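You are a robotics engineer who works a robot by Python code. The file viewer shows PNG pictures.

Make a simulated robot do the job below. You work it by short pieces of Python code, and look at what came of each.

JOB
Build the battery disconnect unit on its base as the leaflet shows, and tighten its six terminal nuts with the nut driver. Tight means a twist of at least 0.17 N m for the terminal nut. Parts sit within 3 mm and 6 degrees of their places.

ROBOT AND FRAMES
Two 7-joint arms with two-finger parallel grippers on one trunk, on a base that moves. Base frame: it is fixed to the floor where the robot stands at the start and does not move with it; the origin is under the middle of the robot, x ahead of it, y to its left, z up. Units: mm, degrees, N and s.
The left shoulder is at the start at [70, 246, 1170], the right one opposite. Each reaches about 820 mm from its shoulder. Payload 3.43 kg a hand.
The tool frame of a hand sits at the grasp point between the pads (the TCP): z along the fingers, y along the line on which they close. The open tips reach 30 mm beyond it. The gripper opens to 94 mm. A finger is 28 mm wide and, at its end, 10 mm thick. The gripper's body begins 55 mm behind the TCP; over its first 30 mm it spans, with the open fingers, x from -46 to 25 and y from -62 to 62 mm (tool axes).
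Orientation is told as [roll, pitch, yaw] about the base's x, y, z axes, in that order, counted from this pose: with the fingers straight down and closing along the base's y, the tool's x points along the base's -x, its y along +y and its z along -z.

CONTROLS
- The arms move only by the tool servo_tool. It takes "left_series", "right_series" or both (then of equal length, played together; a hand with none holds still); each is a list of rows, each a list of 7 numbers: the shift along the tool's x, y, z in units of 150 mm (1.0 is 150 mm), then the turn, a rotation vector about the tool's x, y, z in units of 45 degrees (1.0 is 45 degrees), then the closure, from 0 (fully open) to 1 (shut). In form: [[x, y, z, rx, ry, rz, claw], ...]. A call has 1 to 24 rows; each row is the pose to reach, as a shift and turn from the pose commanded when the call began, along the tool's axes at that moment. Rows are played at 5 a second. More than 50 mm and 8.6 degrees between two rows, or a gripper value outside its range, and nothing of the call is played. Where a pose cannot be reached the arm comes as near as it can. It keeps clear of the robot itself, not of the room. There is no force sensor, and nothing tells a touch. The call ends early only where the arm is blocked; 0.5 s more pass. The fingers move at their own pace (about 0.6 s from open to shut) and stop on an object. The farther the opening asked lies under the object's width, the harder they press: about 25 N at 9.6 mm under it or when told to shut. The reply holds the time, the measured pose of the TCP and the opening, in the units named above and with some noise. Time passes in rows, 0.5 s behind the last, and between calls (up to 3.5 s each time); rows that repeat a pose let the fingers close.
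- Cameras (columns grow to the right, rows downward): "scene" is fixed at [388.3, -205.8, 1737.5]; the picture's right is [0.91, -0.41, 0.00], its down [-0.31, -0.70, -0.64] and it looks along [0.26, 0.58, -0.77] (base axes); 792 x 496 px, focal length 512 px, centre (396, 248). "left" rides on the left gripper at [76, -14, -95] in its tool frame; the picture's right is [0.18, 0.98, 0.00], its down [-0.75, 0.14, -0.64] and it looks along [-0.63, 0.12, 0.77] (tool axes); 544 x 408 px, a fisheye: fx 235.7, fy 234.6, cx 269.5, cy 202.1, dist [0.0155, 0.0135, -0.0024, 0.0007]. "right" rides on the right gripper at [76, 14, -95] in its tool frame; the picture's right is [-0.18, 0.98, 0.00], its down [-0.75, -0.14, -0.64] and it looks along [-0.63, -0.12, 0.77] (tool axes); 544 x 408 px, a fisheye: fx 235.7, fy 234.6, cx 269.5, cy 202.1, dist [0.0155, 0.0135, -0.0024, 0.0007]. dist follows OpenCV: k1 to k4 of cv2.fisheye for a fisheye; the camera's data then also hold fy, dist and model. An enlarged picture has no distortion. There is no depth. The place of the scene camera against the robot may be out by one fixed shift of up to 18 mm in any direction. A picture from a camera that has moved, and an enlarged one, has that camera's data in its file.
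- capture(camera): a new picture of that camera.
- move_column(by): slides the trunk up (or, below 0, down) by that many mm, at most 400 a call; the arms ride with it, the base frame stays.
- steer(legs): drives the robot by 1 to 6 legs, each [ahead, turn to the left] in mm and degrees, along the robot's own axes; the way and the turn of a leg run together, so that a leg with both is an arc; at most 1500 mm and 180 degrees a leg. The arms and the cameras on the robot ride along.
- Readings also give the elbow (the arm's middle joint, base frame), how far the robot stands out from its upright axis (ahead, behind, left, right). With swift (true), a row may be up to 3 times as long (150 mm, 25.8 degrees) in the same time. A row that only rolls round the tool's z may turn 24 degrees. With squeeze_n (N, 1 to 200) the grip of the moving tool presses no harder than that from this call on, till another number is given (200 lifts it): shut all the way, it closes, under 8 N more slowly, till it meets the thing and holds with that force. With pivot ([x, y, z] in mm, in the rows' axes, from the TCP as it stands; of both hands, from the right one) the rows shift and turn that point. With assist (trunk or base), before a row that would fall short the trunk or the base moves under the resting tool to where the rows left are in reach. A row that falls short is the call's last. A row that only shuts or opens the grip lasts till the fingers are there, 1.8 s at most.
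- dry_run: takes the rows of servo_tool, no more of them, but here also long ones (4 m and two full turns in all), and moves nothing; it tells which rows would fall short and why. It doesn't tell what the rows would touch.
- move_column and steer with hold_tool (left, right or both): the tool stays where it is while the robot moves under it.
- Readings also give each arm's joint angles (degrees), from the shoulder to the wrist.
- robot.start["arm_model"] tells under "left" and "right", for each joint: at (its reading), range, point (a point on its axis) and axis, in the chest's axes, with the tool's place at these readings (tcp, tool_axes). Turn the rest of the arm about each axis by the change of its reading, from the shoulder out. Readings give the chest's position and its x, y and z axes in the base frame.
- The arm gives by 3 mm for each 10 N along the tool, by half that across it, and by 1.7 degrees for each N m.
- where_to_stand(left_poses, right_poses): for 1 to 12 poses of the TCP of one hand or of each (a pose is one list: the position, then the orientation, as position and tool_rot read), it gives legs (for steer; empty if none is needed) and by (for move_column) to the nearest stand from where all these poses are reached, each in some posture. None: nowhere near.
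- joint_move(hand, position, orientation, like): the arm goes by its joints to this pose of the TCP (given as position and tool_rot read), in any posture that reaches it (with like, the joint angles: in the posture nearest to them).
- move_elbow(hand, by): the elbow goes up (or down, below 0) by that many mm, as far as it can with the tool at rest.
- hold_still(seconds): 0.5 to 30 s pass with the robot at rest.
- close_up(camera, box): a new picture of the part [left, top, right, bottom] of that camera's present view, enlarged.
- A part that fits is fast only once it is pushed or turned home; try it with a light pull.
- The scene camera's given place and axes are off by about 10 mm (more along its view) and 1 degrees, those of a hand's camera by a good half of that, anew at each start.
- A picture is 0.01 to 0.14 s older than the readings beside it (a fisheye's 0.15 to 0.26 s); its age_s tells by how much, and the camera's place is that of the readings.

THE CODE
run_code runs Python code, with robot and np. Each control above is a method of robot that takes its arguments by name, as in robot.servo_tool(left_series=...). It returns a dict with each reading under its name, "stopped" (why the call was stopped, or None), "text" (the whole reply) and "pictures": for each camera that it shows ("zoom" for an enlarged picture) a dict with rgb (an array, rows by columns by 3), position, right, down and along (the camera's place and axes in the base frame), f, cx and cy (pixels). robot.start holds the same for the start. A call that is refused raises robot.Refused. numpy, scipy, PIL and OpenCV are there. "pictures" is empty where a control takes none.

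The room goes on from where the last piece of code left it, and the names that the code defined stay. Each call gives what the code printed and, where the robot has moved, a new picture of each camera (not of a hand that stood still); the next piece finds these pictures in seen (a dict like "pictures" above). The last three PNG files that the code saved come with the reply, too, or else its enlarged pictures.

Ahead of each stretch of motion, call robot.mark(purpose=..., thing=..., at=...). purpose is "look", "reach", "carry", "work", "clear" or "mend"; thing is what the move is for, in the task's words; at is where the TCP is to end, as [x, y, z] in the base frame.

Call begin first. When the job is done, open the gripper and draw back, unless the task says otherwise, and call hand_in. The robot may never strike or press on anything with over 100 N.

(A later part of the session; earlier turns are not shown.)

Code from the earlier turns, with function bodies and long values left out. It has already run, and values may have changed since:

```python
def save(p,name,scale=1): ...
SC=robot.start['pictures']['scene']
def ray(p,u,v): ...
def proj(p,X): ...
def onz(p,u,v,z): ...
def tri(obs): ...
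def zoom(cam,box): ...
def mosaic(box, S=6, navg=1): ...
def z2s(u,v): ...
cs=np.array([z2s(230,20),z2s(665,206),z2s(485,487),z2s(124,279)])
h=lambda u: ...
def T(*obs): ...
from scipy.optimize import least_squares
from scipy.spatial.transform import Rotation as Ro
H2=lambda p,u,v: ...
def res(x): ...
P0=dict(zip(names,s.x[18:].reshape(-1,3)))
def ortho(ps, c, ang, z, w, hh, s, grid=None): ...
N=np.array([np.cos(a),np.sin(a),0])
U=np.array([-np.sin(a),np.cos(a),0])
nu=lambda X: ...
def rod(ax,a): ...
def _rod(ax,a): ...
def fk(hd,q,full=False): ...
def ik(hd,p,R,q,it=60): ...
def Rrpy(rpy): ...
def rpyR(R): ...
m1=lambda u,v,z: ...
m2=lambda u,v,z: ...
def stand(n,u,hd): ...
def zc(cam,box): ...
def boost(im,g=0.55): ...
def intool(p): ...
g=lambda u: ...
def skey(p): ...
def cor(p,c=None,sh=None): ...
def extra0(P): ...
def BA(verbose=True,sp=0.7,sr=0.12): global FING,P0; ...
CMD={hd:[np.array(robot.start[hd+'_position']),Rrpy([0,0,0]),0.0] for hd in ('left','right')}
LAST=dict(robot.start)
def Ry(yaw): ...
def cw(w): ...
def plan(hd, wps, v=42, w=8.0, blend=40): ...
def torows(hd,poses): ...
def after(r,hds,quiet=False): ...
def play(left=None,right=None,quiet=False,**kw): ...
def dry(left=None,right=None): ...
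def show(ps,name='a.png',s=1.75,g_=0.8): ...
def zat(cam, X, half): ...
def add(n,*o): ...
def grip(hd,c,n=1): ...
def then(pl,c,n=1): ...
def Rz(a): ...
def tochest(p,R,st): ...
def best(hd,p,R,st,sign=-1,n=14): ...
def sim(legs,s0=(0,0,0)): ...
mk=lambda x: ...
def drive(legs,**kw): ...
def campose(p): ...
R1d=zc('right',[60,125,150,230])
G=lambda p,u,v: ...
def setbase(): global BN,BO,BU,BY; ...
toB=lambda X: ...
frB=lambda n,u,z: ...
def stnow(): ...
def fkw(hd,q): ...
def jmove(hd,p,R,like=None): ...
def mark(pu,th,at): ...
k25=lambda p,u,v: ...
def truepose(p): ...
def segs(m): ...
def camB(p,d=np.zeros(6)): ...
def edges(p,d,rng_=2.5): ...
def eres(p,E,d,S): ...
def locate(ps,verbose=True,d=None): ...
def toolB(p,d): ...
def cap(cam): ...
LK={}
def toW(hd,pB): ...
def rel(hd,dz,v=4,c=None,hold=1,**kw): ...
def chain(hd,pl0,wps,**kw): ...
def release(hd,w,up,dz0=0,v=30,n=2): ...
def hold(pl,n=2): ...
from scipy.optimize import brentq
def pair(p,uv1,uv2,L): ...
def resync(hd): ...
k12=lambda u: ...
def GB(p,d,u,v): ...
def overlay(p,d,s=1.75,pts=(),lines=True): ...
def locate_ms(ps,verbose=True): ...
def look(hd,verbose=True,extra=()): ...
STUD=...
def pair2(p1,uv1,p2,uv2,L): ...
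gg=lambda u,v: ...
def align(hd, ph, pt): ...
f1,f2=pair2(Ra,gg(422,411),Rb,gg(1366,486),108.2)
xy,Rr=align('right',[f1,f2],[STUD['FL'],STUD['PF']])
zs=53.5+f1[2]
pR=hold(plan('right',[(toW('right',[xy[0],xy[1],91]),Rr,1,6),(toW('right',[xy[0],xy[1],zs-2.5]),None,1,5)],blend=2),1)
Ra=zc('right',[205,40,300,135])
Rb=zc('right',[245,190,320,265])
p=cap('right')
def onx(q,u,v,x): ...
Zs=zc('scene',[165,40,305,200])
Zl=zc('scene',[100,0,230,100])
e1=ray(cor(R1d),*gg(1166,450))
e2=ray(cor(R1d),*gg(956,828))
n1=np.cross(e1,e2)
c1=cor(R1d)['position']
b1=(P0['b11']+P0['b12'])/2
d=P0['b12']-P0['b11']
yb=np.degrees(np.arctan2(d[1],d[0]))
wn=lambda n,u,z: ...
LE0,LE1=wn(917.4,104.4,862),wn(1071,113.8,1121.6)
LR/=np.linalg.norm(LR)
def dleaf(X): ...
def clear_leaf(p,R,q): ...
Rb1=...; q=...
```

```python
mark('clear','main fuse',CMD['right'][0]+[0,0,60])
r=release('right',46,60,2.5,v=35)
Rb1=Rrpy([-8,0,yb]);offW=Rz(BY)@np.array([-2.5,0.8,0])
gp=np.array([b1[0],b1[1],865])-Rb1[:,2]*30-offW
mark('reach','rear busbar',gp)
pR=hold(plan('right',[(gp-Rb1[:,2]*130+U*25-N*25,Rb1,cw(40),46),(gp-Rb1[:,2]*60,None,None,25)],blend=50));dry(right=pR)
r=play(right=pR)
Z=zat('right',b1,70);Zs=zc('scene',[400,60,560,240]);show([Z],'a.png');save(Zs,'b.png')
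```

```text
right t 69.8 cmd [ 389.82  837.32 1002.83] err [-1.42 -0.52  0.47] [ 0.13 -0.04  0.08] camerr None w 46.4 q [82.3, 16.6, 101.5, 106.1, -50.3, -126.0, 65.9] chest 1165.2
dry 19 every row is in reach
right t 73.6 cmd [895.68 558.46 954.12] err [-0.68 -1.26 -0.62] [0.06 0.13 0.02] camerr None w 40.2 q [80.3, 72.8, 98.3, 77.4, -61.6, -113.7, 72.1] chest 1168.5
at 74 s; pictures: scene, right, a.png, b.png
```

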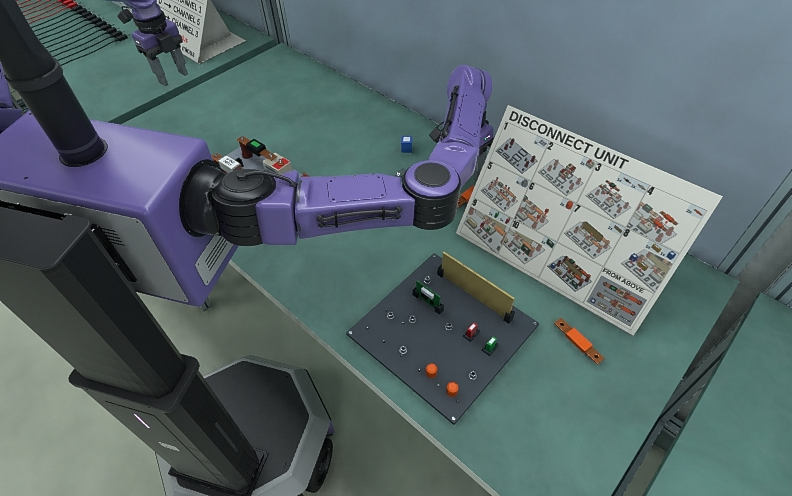

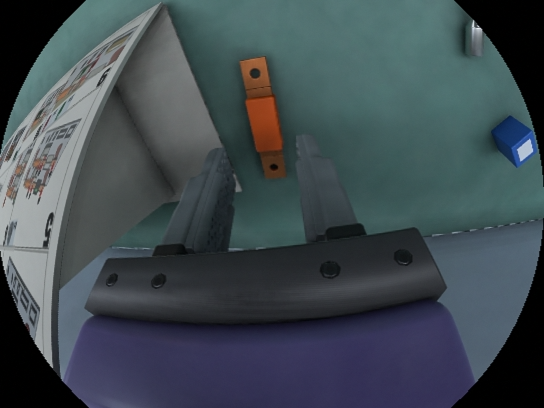

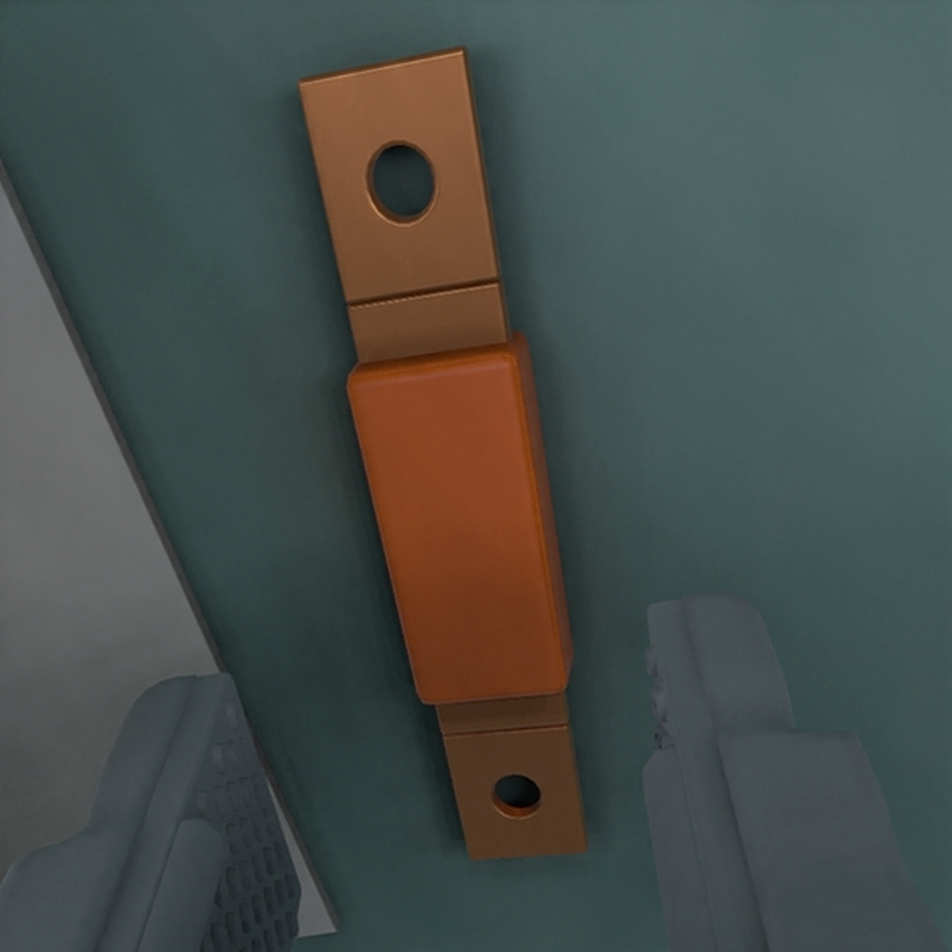

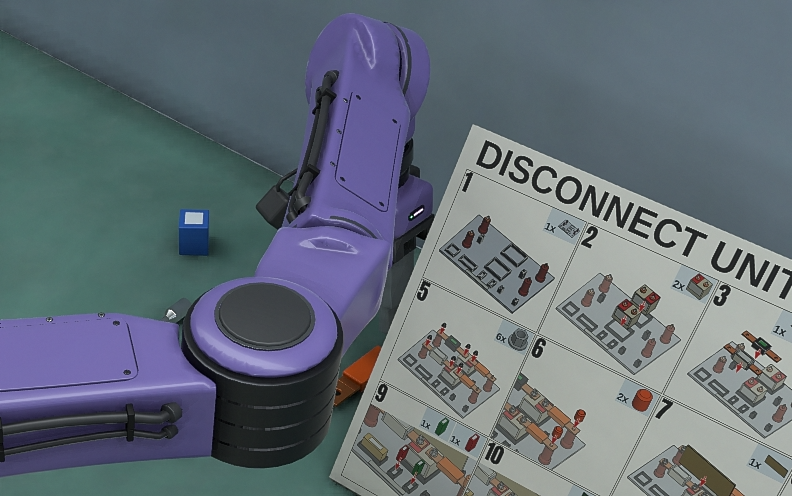

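```python
def camW(p):
    # camera placed by the commanded tool pose (no reading noise)
    hd=p['cam'];m=cor(intool(p));pp,R=CMD[hd][0],CMD[hd][1];q=dict(m);q['position']=pp+R@m['position']
    for k in ('right','down','along'): q[k]=R@m[k]
    return q
def pairW(q,uv1,uv2,L):
    z=brentq(lambda z:np.linalg.norm(onz(q,*uv1,z)-onz(q,*uv2,z))-L,800,960);return onz(q,*uv1,z),onz(q,*uv2,z)
q=camW(Z);a_,b_=pairW(q,gg(402,182),gg(516,796),86.2);print(a_,b_);d=b_-a_;yb=np.degrees(np.arctan2(d[1],d[0]));c=(a_+b_)/2;print(yb,c)
for dz in (3,4,5,6): print(dz,[ (Rz(yb).T@(onz(q,*gg(u,v),a_[2]+dz)-c))[:2] for u,v in ((347,380),(520,355),(418,703),(566,692))])
for dz in (-6,-7,-8,-9): print(dz,[ (Rz(yb).T@(onz(q,*gg(u,v),a_[2]+dz)-c))[:2] for u,v in ((528,340),(574,660))])
print(LAST['right_elbow'])
for up in (60,30,0): print(clear_leaf(np.array([b1[0],b1[1],865])-Rb1[:,2]*(30+up),Rb1,LAST['right_joint angles']))
```

```text
[858.69 531.81 864.96] [939.94 560.6  864.96]
19.508481607923393 [899.32 546.21 864.96]
3 [array([-22.94, -11.21]), array([-22.99,  11.51]), array([ 23.66, -11.59]), array([23.93, 10.99])]
4 [array([-23.2 , -10.91]), array([-23.26,  11.68]), array([ 23.13, -11.29]), array([23.4 , 11.16])]
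5 [array([-23.47, -10.61]), array([-23.52,  11.85]), array([ 22.6 , -10.99]), array([22.87, 11.33])]
6 [array([-23.74, -10.31]), array([-23.79,  12.01]), array([ 22.07, -10.69]), array([22.34, 11.51])]
-6 [array([-22.28,  11.31]), array([23.46, 11.38])]
-7 [array([-22.02,  11.15]), array([23.97, 11.22])]
-8 [array([-21.77,  10.99]), array([24.47, 11.05])]
-9 [array([-21.51,  10.82]), array([24.97, 10.89])]
[669.1, 325.8, 1152.4]
(array([  80.23,   72.99,   98.22,   77.86,  -61.69, -113.64,   72.47]), {'body': np.float64(18.277260857374284), 'flange': np.float64(31.15592808826721), 'house': np.float64(75.86306036377466), 'fore': np.float64(38.73331352290403), 'a6': array([-0.81,  0.37,  0.46]), 'elbow': array([ 741.47,   43.16, 1153.6 ])})
(array([  77.08,   72.87,   97.42,   77.05,  -64.67, -107.93,   69.39]), {'body': np.float64(18.315544804547553), 'flange': np.float64(30.02594353428303), 'house': np.float64(65.5081537069334), 'fore': np.float64(28.65297281221592), 'a6': array([-0.79,  0.42,  0.45]), 'elbow': array([ 740.92,   43.16, 1146.95])})
(array([  73.98,   72.31,   96.63,   75.66,  -67.34, -102.45,   66.46]), {'body': np.float64(18.371621305556104), 'flange': np.float64(30.02594353428303), 'house': np.float64(56.53029972598863), 'fore': np.float64(19.954542948722192), 'a6': array([-0.77,  0.46,  0.45]), 'elbow': array([ 741.39,   44.67, 1139.84])})
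at 74 s; pictures: none, as the robot has not moved
```

```python
Rb1=Rrpy([-8,0,yb]);gp=np.array([c[0],c[1],862.6])-Rb1[:,2]*30
pR=plan('right',[(gp-Rb1[:,2]*25,Rb1,cw(35),20),(gp,None,cw(33),10)]);r=play(right=then(hold(pR,1),1.0,2))
Z=zat('right',c,90);show([Z],'a.png')
```

```text
right t 76.1 cmd [897.92 550.14 892.31] err [-0.42 -2.24  0.99] [0.19 0.07 0.09] camerr None w 23.1 q [71.2, 72.2, 99.7, 75.5, -68.0, -102.6, 66.2] chest 1170.4
at 76 s; pictures: scene, right, a.png
```

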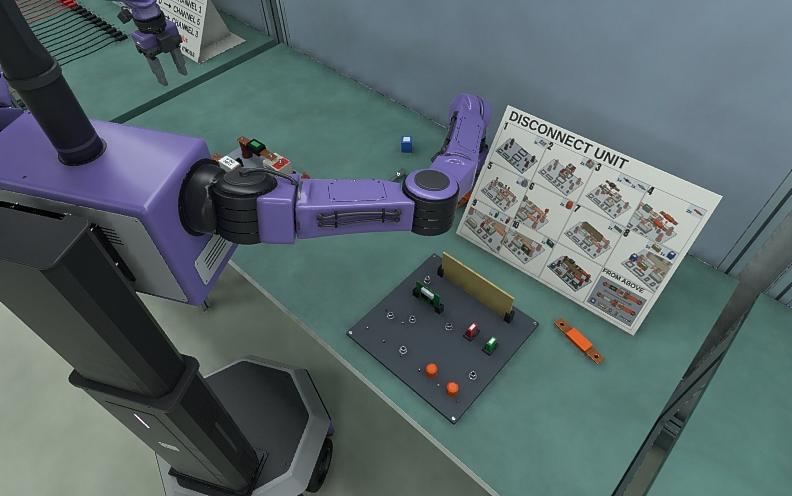

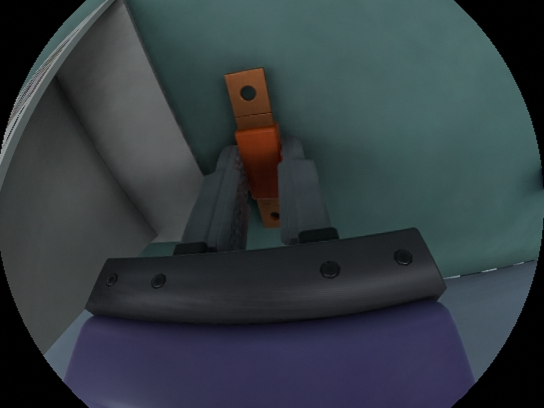

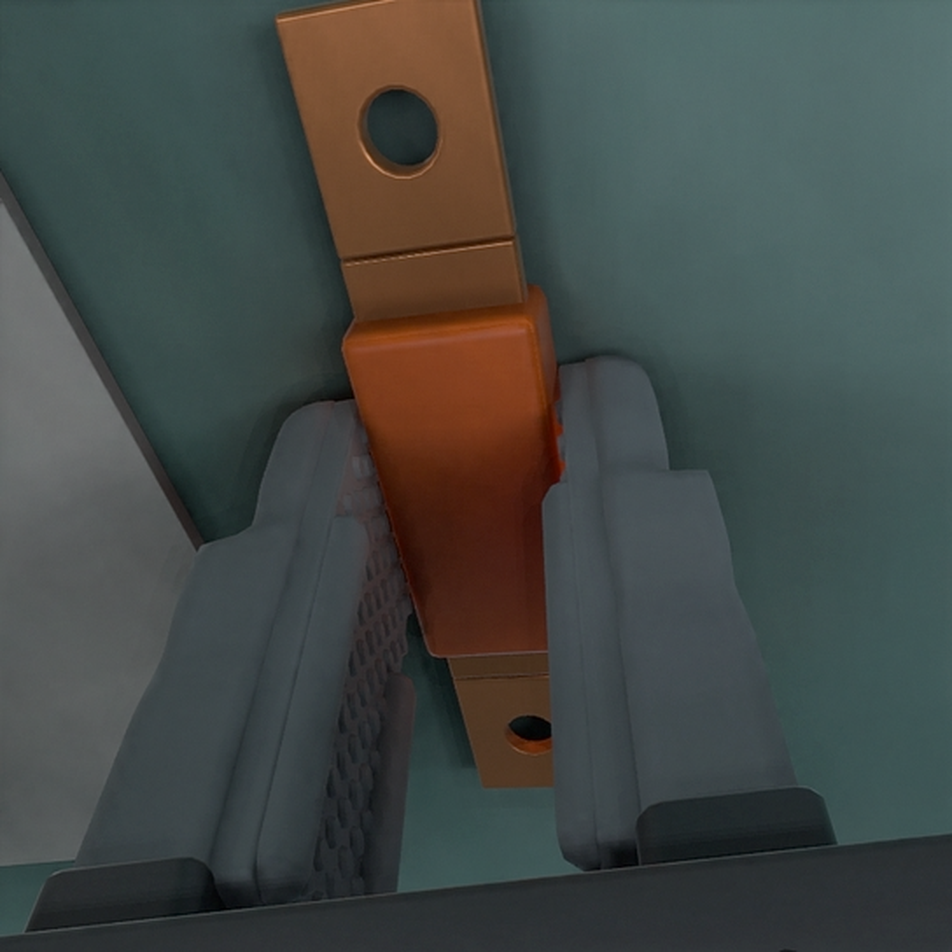

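```python
off=np.array([-2.8,0.8,0.5])
def hover_pose(cB_,R,ctool): return frB(*(np.array(cB_)-off))-R@np.array(ctool)
Rh=Rrpy([-8,0,BY+89.5]);tg=hover_pose([66.7,-80.1,78],Rh,[0,0,28])
mark('carry','rear busbar',tg-[0,0,24])
p=CMD['right'][0]
pR=hold(plan('right',[(p-Rb1[:,2]*70+U*15,None,1,30),(p+[0,0,125]+U*90-N*60,None,1,42),(tg+[0,0,45],Rh,1,42),(tg,None,1,20)],blend=45));dry(right=pR)
r=play(right=pR)
t,Rt=look('right')
Ra=zc('right',[205,50,300,145]);Rb=zc('right',[235,170,310,245]);show([Ra,Rb],'b.png')
```

```text
dry 23 every row is in reach
right t 80.8 cmd [520.58 756.57 971.85] err [-0.68 -1.37  1.05] [-0.27 -0.13  0.28] camerr None w 22.5 q [74.5, 45.0, 104.2, 124.0, -61.6, -124.8, 53.2] chest 1165.7
locate n 242 inl 242 med 0.19 d [0.39 1.45 0.   0.11 0.3  0.13] sd [0.25 0.2  0.16 0.06 0.06 0.03]
right toolB [ 63.74 -80.92 106.96] rpy [-7.7   0.2  89.73] off [-1.86 -0.05  1.73] rot off [-0.19  0.3   0.23]
at 81 s; pictures: scene, right, b.png
```

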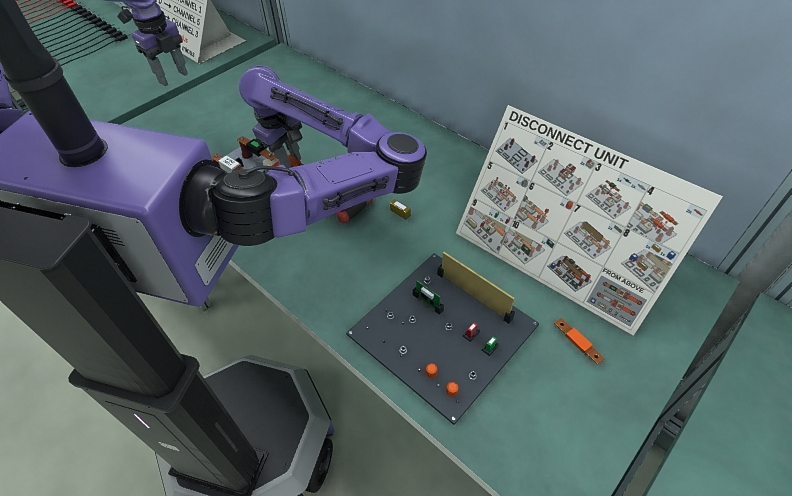

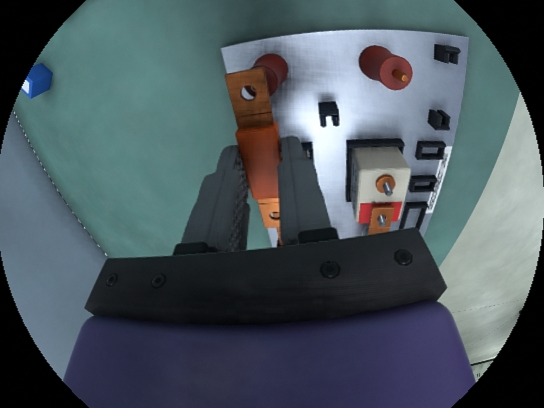

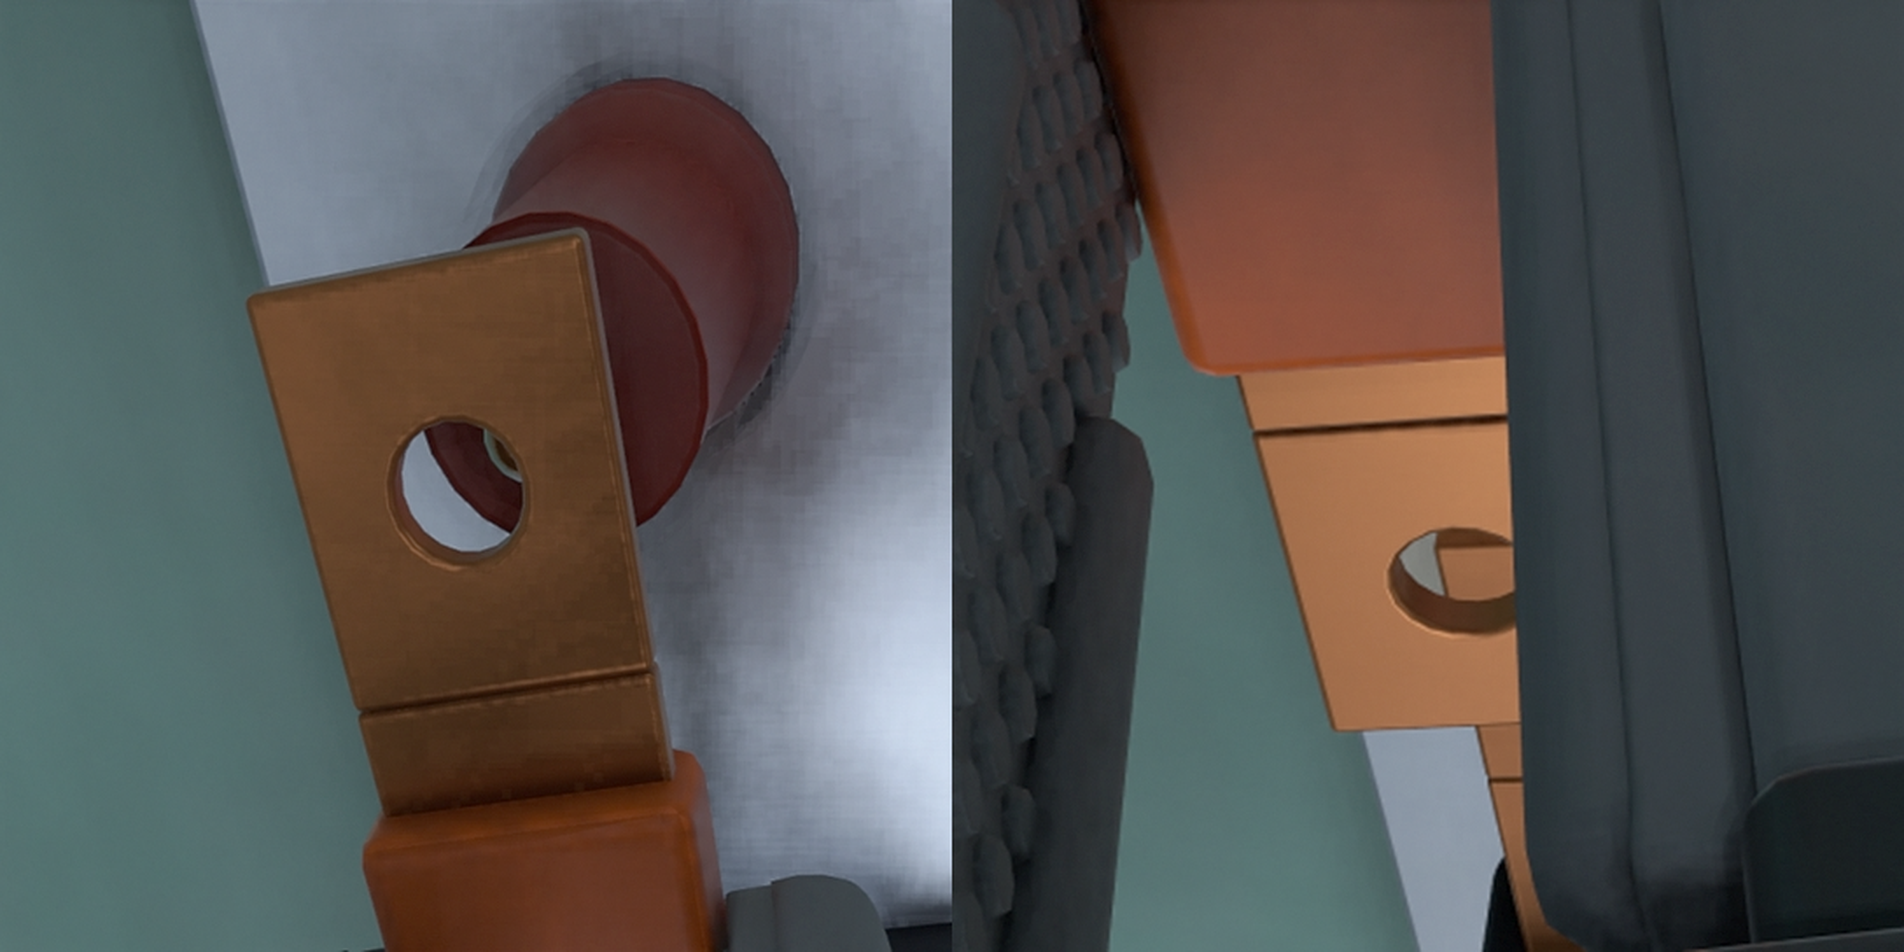

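```python
def fitbar(pts,lines,L=86.2):
    # pts: (pic,u,v,kind,sx,sy); bar frame has tool-like axes
    def model(k,sx,sy,m): return np.array([sx*(L/2+{'h':0,'e':m[0],'s':-m[1]}[k]),sy*m[2],0])
    def f(x):
        R=Ro.from_rotvec(np.radians(x[3:6])).as_matrix();r=[]
        for p,u,v,k,sx,sy in pts: r+=list((proj(cor(intool(p)),x[:3]+R@model(k,sx,sy,x[6:]))-gg(u,v))/(0.8 if k=='h' else 1.2))
        for p,u,v,k,sx in lines:
            a,b=[proj(cor(intool(p)),x[:3]+R@model(k,sx,s,x[6:])) for s in (-1,1)];n=np.array([a[1]-b[1],b[0]-a[0]]);r.append(n@(np.array(gg(u,v))-a)/np.linalg.norm(n))
        return np.array(r+list((x[6:]-[11.7,11.8,9.8])/0.4)+[x[4]/0.7])
    s=least_squares(f,[0,0,28,0,0,0,11.7,11.8,9.8]);sd=np.sqrt(np.diag(np.linalg.inv(s.jac.T@s.jac)));print(s.x,sd,s.cost)
    R=Ro.from_rotvec(np.radians(s.x[3:6])).as_matrix();return s.x[:3],R
cb,Rb=fitbar([(Ra,459,493,'h',1,0),(Ra,249,299,'e',1,-1),(Ra,584,234,'e',1,1),(Ra,360,712,'s',1,-1),(Ra,653,671,'s',1,1),(Rb,1463,581,'h',-1,0),(Rb,1255,432,'s',-1,-1),(Rb,1335,731,'e',-1,-1)],[(Rb,1507,417,'s',-1),(Rb,1519,724,'e',-1)]) if True else None
```

```text
[ 0.47  0.14 26.03 -5.96 -0.03 -0.05 11.84 11.99  9.77] [0.16 0.06 0.38 0.67 0.28 0.08 0.1  0.08 0.08] 3.0713976699713155
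at 81 s; pictures: none, as the robot has not moved
```

```python
def target(hd,pB,RB,cin,Rin):
    # commanded world pose that puts the held part (cin,Rin in tool) at pB,RB (base frame)
    Rt=RB@Rin.T;t=np.array(pB,float)-Rt@cin
    return toW(hd,t),Rz(BY)@LK[hd]['dR'].T@Rt
def barplace(hd,near,far,cb,Rb,z0=69.5,press=2.5):
    a,b=np.array(STUD[near]),np.array(STUD[far]);m=(a+b)/2;yw=np.degrees(np.arctan2(*(b-a)[::-1]))
    p1,R1=target(hd,[m[0],m[1],z0+2],Ry(yw),cb,Rb);p2,_=target(hd,[m[0],m[1],53.7-press],Ry(yw),cb,Rb)
    print('now',LK[hd]['t']+LK[hd]['R']@cb,'target',m)
    r=play(**{hd:hold(plan(hd,[(p1,R1,1,5),(p2,None,1,5)],blend=2),1)});t,Rt=look(hd);print('bar',t+Rt@cb);return r
mark('carry','rear busbar',CMD['right'][0]-[0,0,27])
r=barplace('right','QR','RR',cb,Rb)
Ra=zc('right',[205,50,300,145]);Rb_=zc('right',[235,170,310,245]);show([Ra,Rb_],'b.png',1.1)
```

```text
now [ 67.08 -81.49  81.14] target [ 66.7  -80.15]
right t 82.8 cmd [520.37 757.89 942.  ] err [-0.97 -0.89  5.3 ] [ 0.08 -0.11 -0.21] camerr None w 22.4 q [69.7, 44.9, 104.8, 122.6, -66.2, -122.1, 50.6] chest 1167.6
locate n 222 inl 222 med 0.19 d [-0.35  0.05 -2.15  0.04  0.36  0.12] sd [0.28 0.27 0.11 0.08 0.07 0.04]
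right toolB [ 64.4  -80.11  78.97] rpy [-6.04 -0.25 89.09] off [-1.6  -0.52  3.6 ] rot off [ 0.08  0.22 -0.1 ]
bar [ 66.99 -80.51  53.07]
at 83 s; pictures: scene, right, b.png
```

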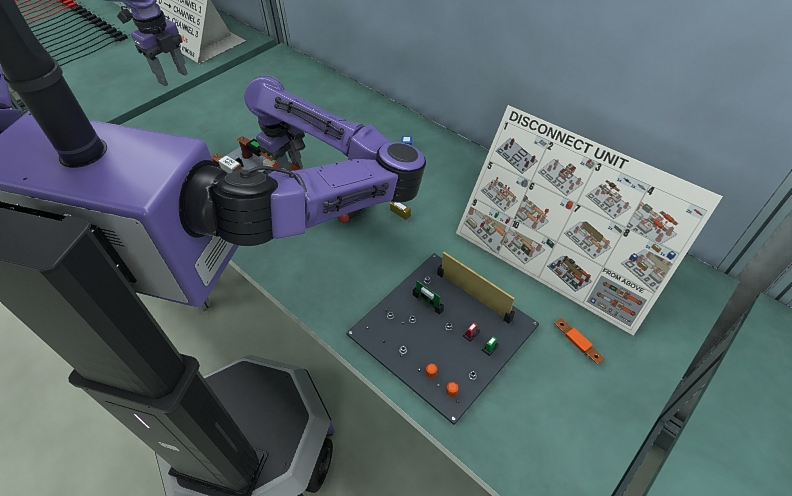

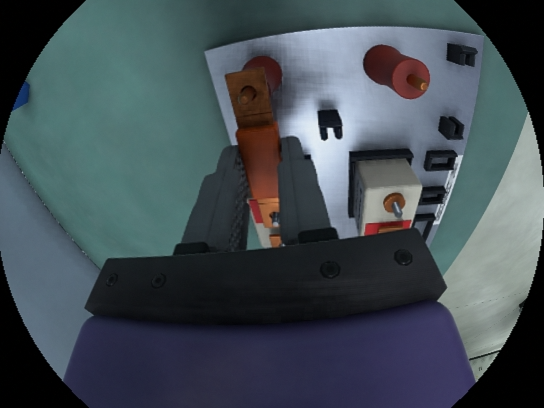

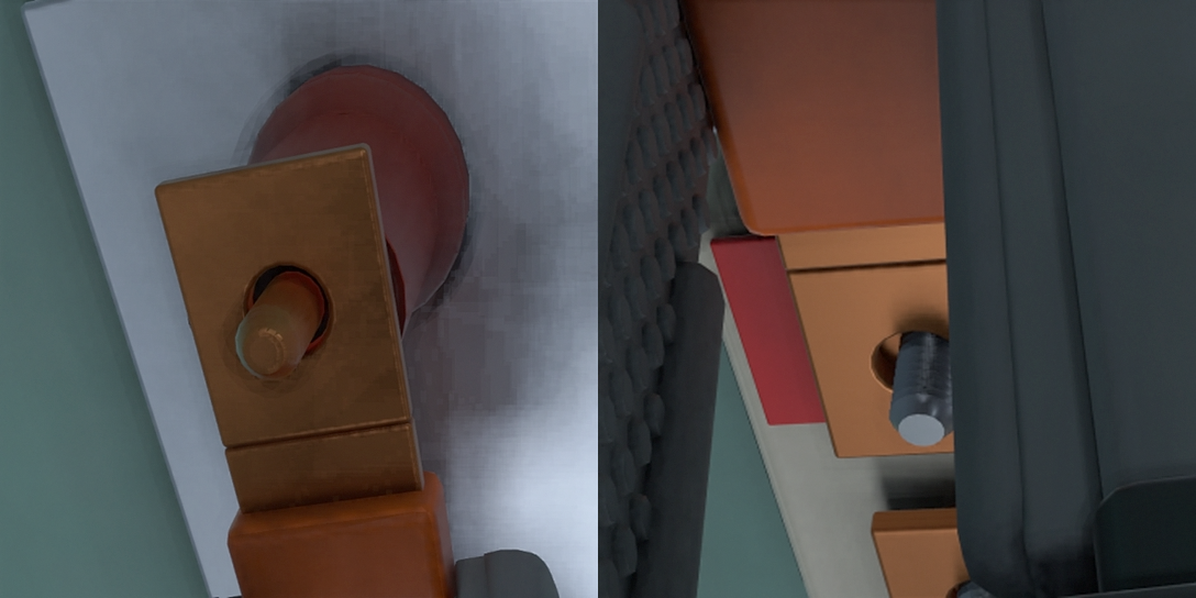

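```python
mark('clear','rear busbar',CMD['right'][0]+[0,0,55])
r=release('right',40,55,2.0,v=35)
a_,b_=m2(1362,535,867),m2(1569,729,867);d=a_-b_;y2=np.degrees(np.arctan2(d[1],d[0]));c2=(a_+b_)/2;print(c2,y2,np.linalg.norm(d))
offW=Rz(BY)@np.array([-2,0.5,0]);gp=np.array([c2[0],c2[1],892])-offW
mark('reach','front busbar',gp)
pR=hold(plan('right',[([715,490,1030],Ry(108),cw(42),47),(gp+[0,0,115],Ry(y2),None,47),(gp+[0,0,55],None,None,28)],blend=70));dry(right=pR)
r=play(right=pR)
Z=zat('right',c2,70);show([Z],'a.png')
```

```text
right t 84.4 cmd [520.37 757.89 999.  ] err [-1.07 -1.79 -1.  ] [ 0.17 -0.07 -0.21] camerr None w 39.7 q [77.8, 45.0, 105.4, 123.3, -55.3, -126.4, 54.7] chest 1169.2
[886.08 107.03 867.  ] 100.90914605284195 86.60154923897022
dry 22 every row is in reach
right t 88.9 cmd [888.1  107.48 947.  ] err [ 0.1  -2.18  0.2 ] [-0.14  0.18  0.19] camerr None w 41.7 q [88.0, 109.8, 84.6, 52.7, -53.4, -102.3, -76.6] chest 1166.1
at 89 s; pictures: scene, right, a.png
```

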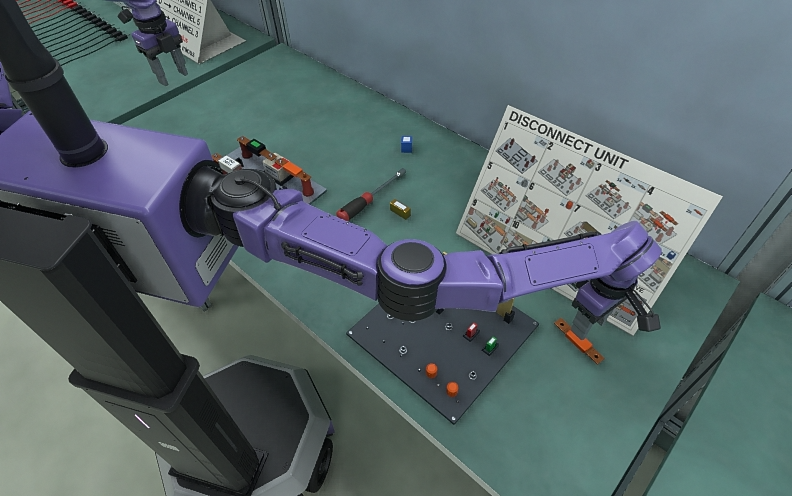

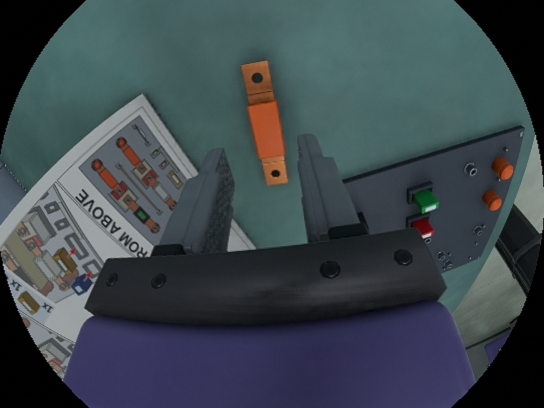

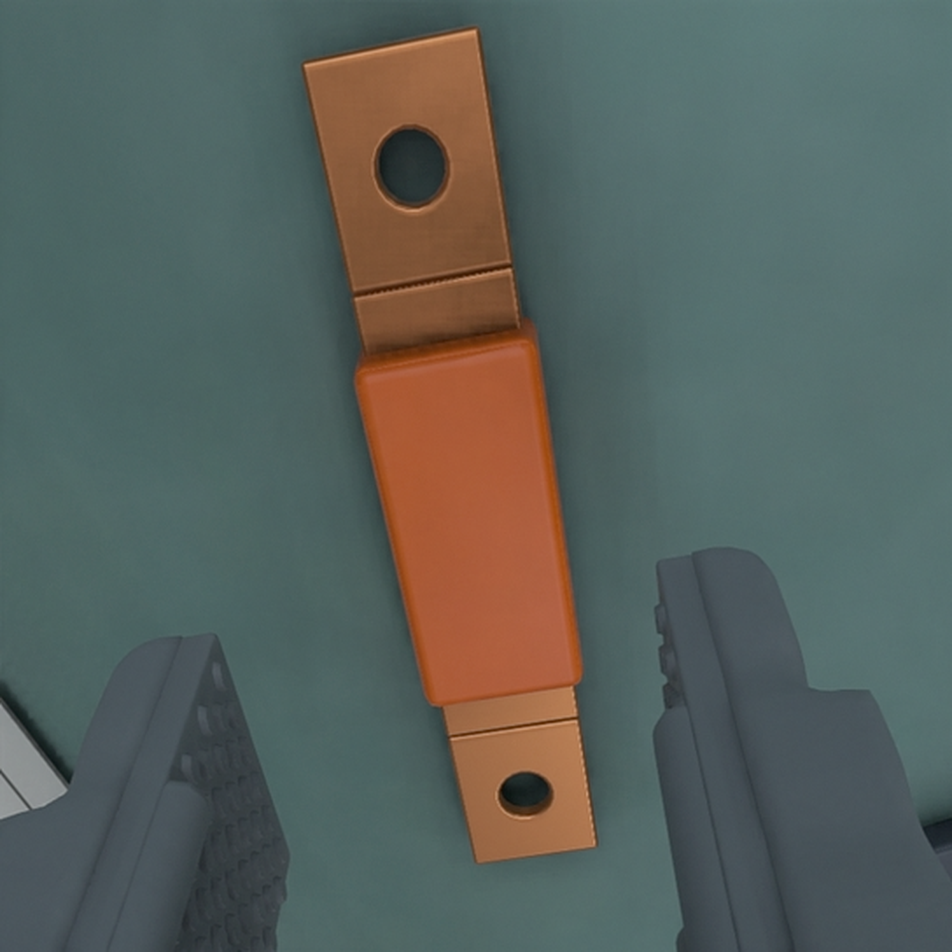

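```python
q=camW(Z);a_,b_=pairW(q,gg(412,167),gg(525,794),86.2);d=b_-a_;y2=np.degrees(np.arctan2(d[1],d[0]));c=(a_+b_)/2;print(y2,c)
gp=np.array([c[0],c[1],c[2]-3.5+30])
pR=plan('right',[(gp+[0,0,25],Ry(y2),cw(37),20),(gp,None,cw(35),12)]);r=play(right=then(pR,1.0,2))
assert 20<r['right_gripper_width']<25
off=np.array([-2.2,0.2,0.8]);Rh=Ry(BY+89.6);tg=hover_pose([-17.8,-80.2,77],Rh,[0,0,26.5])
mark('carry','front busbar',tg-[0,0,24])
pR=hold(plan('right',[([gp[0],gp[1],1005],None,1,44),([700,500,1015],Ry(110),1,49),(tg+[0,0,42],Rh,1,49),(tg,None,1,25)],blend=60));dry(right=pR)
r=play(right=pR)
t,Rt=look('right')
Ra=zc('right',[205,50,300,145]);Rb=zc('right',[235,170,310,245]);show([Ra,Rb],'b.png')
```

```text
100.67699382568364 [886.74 109.35 863.41]
right t 91.2 cmd [886.74 109.35 889.91] err [-0.44 -1.65  0.69] [-0.14  0.18 -0.08] camerr None w 22.2 q [90.1, 107.6, 71.3, 50.9, -51.4, -90.5, -82.1] chest 1166.1
dry 23 every row is in reach
right t 96.0 cmd [447.78 720.61 969.32] err [-1.98 -1.91  0.08] [ 0.14  0.18 -0.02] camerr None w 22.1 q [73.5, 42.8, 103.5, 132.0, -54.6, -123.5, 63.8] chest 1167.8
locate n 312 inl 312 med 0.26 d [-0.2   0.06  0.21  0.08  0.07  0.1 ] sd [0.26 0.2  0.14 0.06 0.06 0.02]
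right toolB [-18.67 -81.03 103.32] rpy [ 0.17 -0.13 89.68] off [-3.07 -0.63  0.62] rot off [0.13 0.17 0.08]
at 96 s; pictures: scene, right, b.png
```

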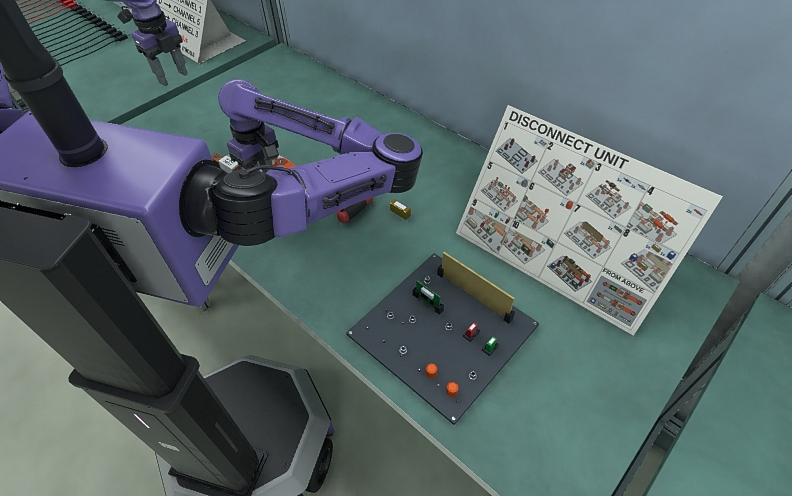

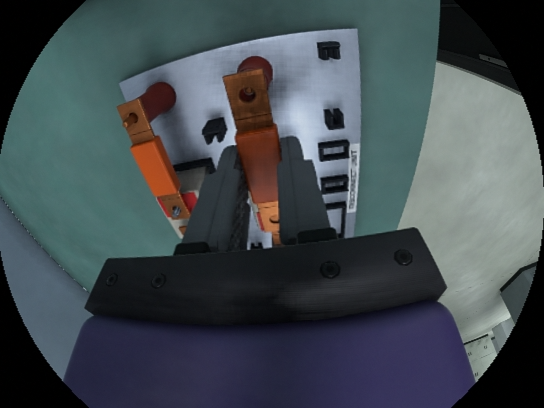

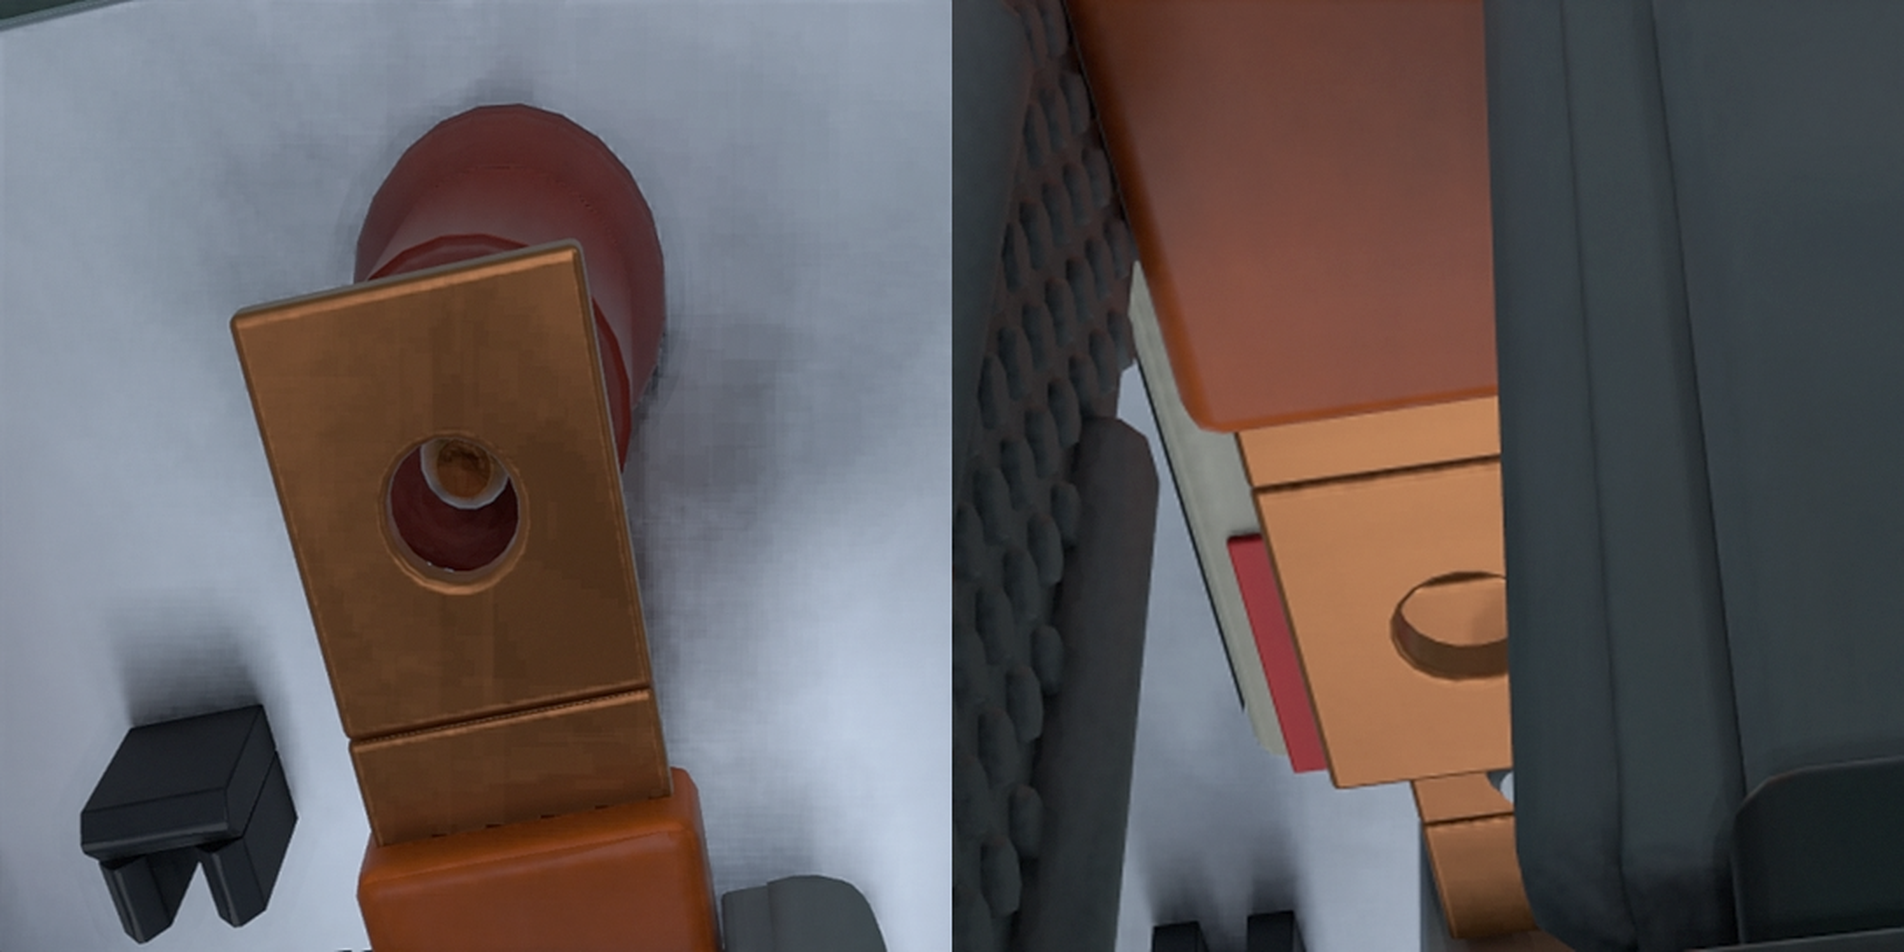

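```python
print('pin',onz(*GB(Ra,LK['right']['d'],464,464),65))
cb,Rbar=fitbar([(Ra,454,513,'h',1,0),(Ra,232,317,'e',1,-1),(Ra,580,244,'e',1,1),(Ra,351,739,'s',1,-1),(Ra,649,686,'s',1,1),(Rb,1467,626,'h',-1,0),(Rb,1254,490,'s',-1,-1),(Rb,1335,788,'e',-1,-1)],[(Rb,1500,455,'s',-1),(Rb,1511,769,'e',-1)])
Rbar=Ro.from_rotvec([0,0,Ro.from_matrix(Rbar).as_rotvec()[2]]).as_matrix()
mark('carry','front busbar',CMD['right'][0]-[0,0,27])
r=barplace('right','QF','FR',cb,Rbar)
Ra=zc('right',[205,50,300,145]);Rb_=zc('right',[235,170,310,245]);show([Ra,Rb_],'b.png',1.0)
```

```text
pin [ -18.14 -123.45   65.  ]
[ 0.22  0.1  22.79  0.21 -0.09 -0.23 11.92 11.96  9.73] [0.16 0.06 0.37 0.67 0.27 0.07 0.1  0.08 0.07] 4.0339105854418555
now [-18.84 -81.2   80.53] target [-17.83 -80.25]
right t 98.0 cmd [448.17 721.93 939.99] err [-0.87 -1.73  3.61] [-0.01 -0.14  0.26] camerr None w 22.1 q [68.5, 42.3, 102.7, 131.0, -60.9, -122.8, 62.1] chest 1169.6
locate n 239 inl 239 med 0.31 d [-0.83  0.77 -1.91  0.06  0.27  0.18] sd [0.28 0.21 0.13 0.07 0.08 0.03]
right toolB [-17.1  -79.35  76.02] rpy [-0.07  0.34 89.75] off [-2.45  0.05  2.65] rot off [-0.21  0.1   0.42]
bar [-17.17 -79.71  53.23]
at 98 s; pictures: scene, right, b.png
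```

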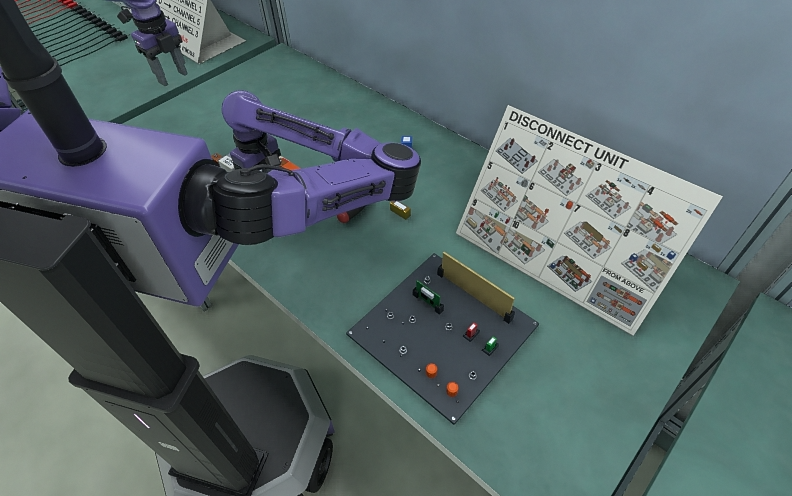

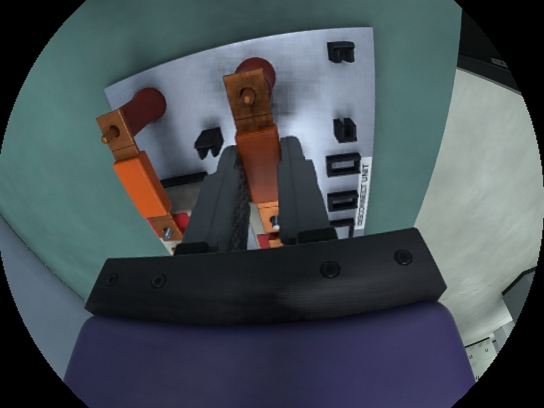

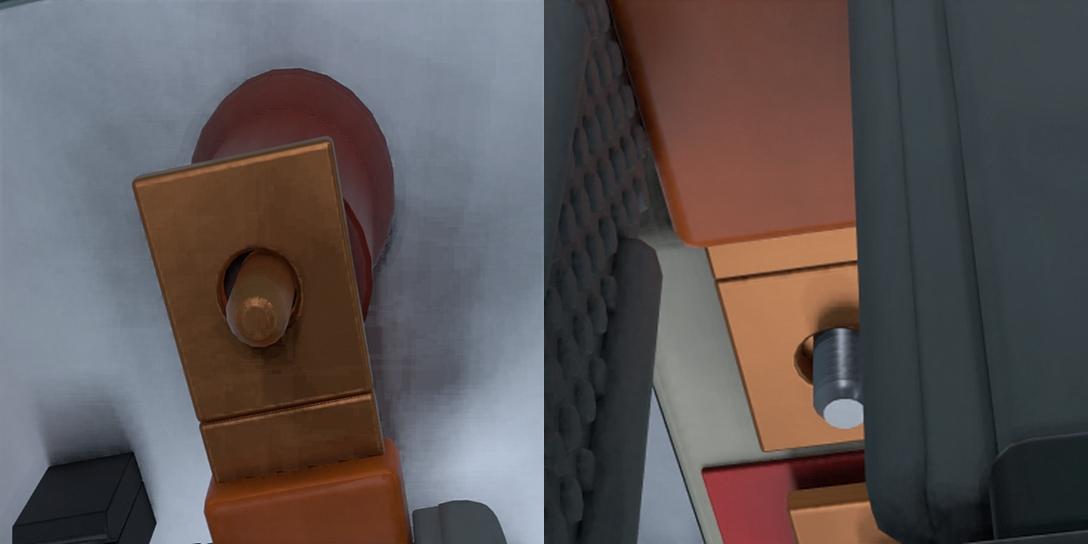

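```python
print('bb2 pregrasp cam pose',campose(Z)[0],rpyR(campose(Z)[1]),Z['age_s'])
mark('clear','front busbar',CMD['right'][0]+[0,0,70])
r=release('right',40,70,2.0,v=35)
Tc=(P0['t1']+P0['t2']+P0['t3']+P0['t4'])/4;print(Tc)
M4=mosaic([345,250,540,425],6,3);M4['cam']='scene'
save(ortho([M4],Tc,22.8,Tc[2]+8.7,290,290,5,20),'a.png')
```

```text
bb2 pregrasp cam pose [888.03 105.09 949.21] [  0.26   0.08 101.09] 0.23
right t 99.7 cmd [ 448.17  721.93 1011.99] err [-0.97 -1.53 -0.19] [-0.01 -0.14 -0.14] camerr None w 39.9 q [80.8, 42.1, 104.8, 131.3, -44.9, -126.4, 67.3] chest 1168.5
[662.09 240.65 868.07]
at 100 s; pictures: scene, right, a.png
```

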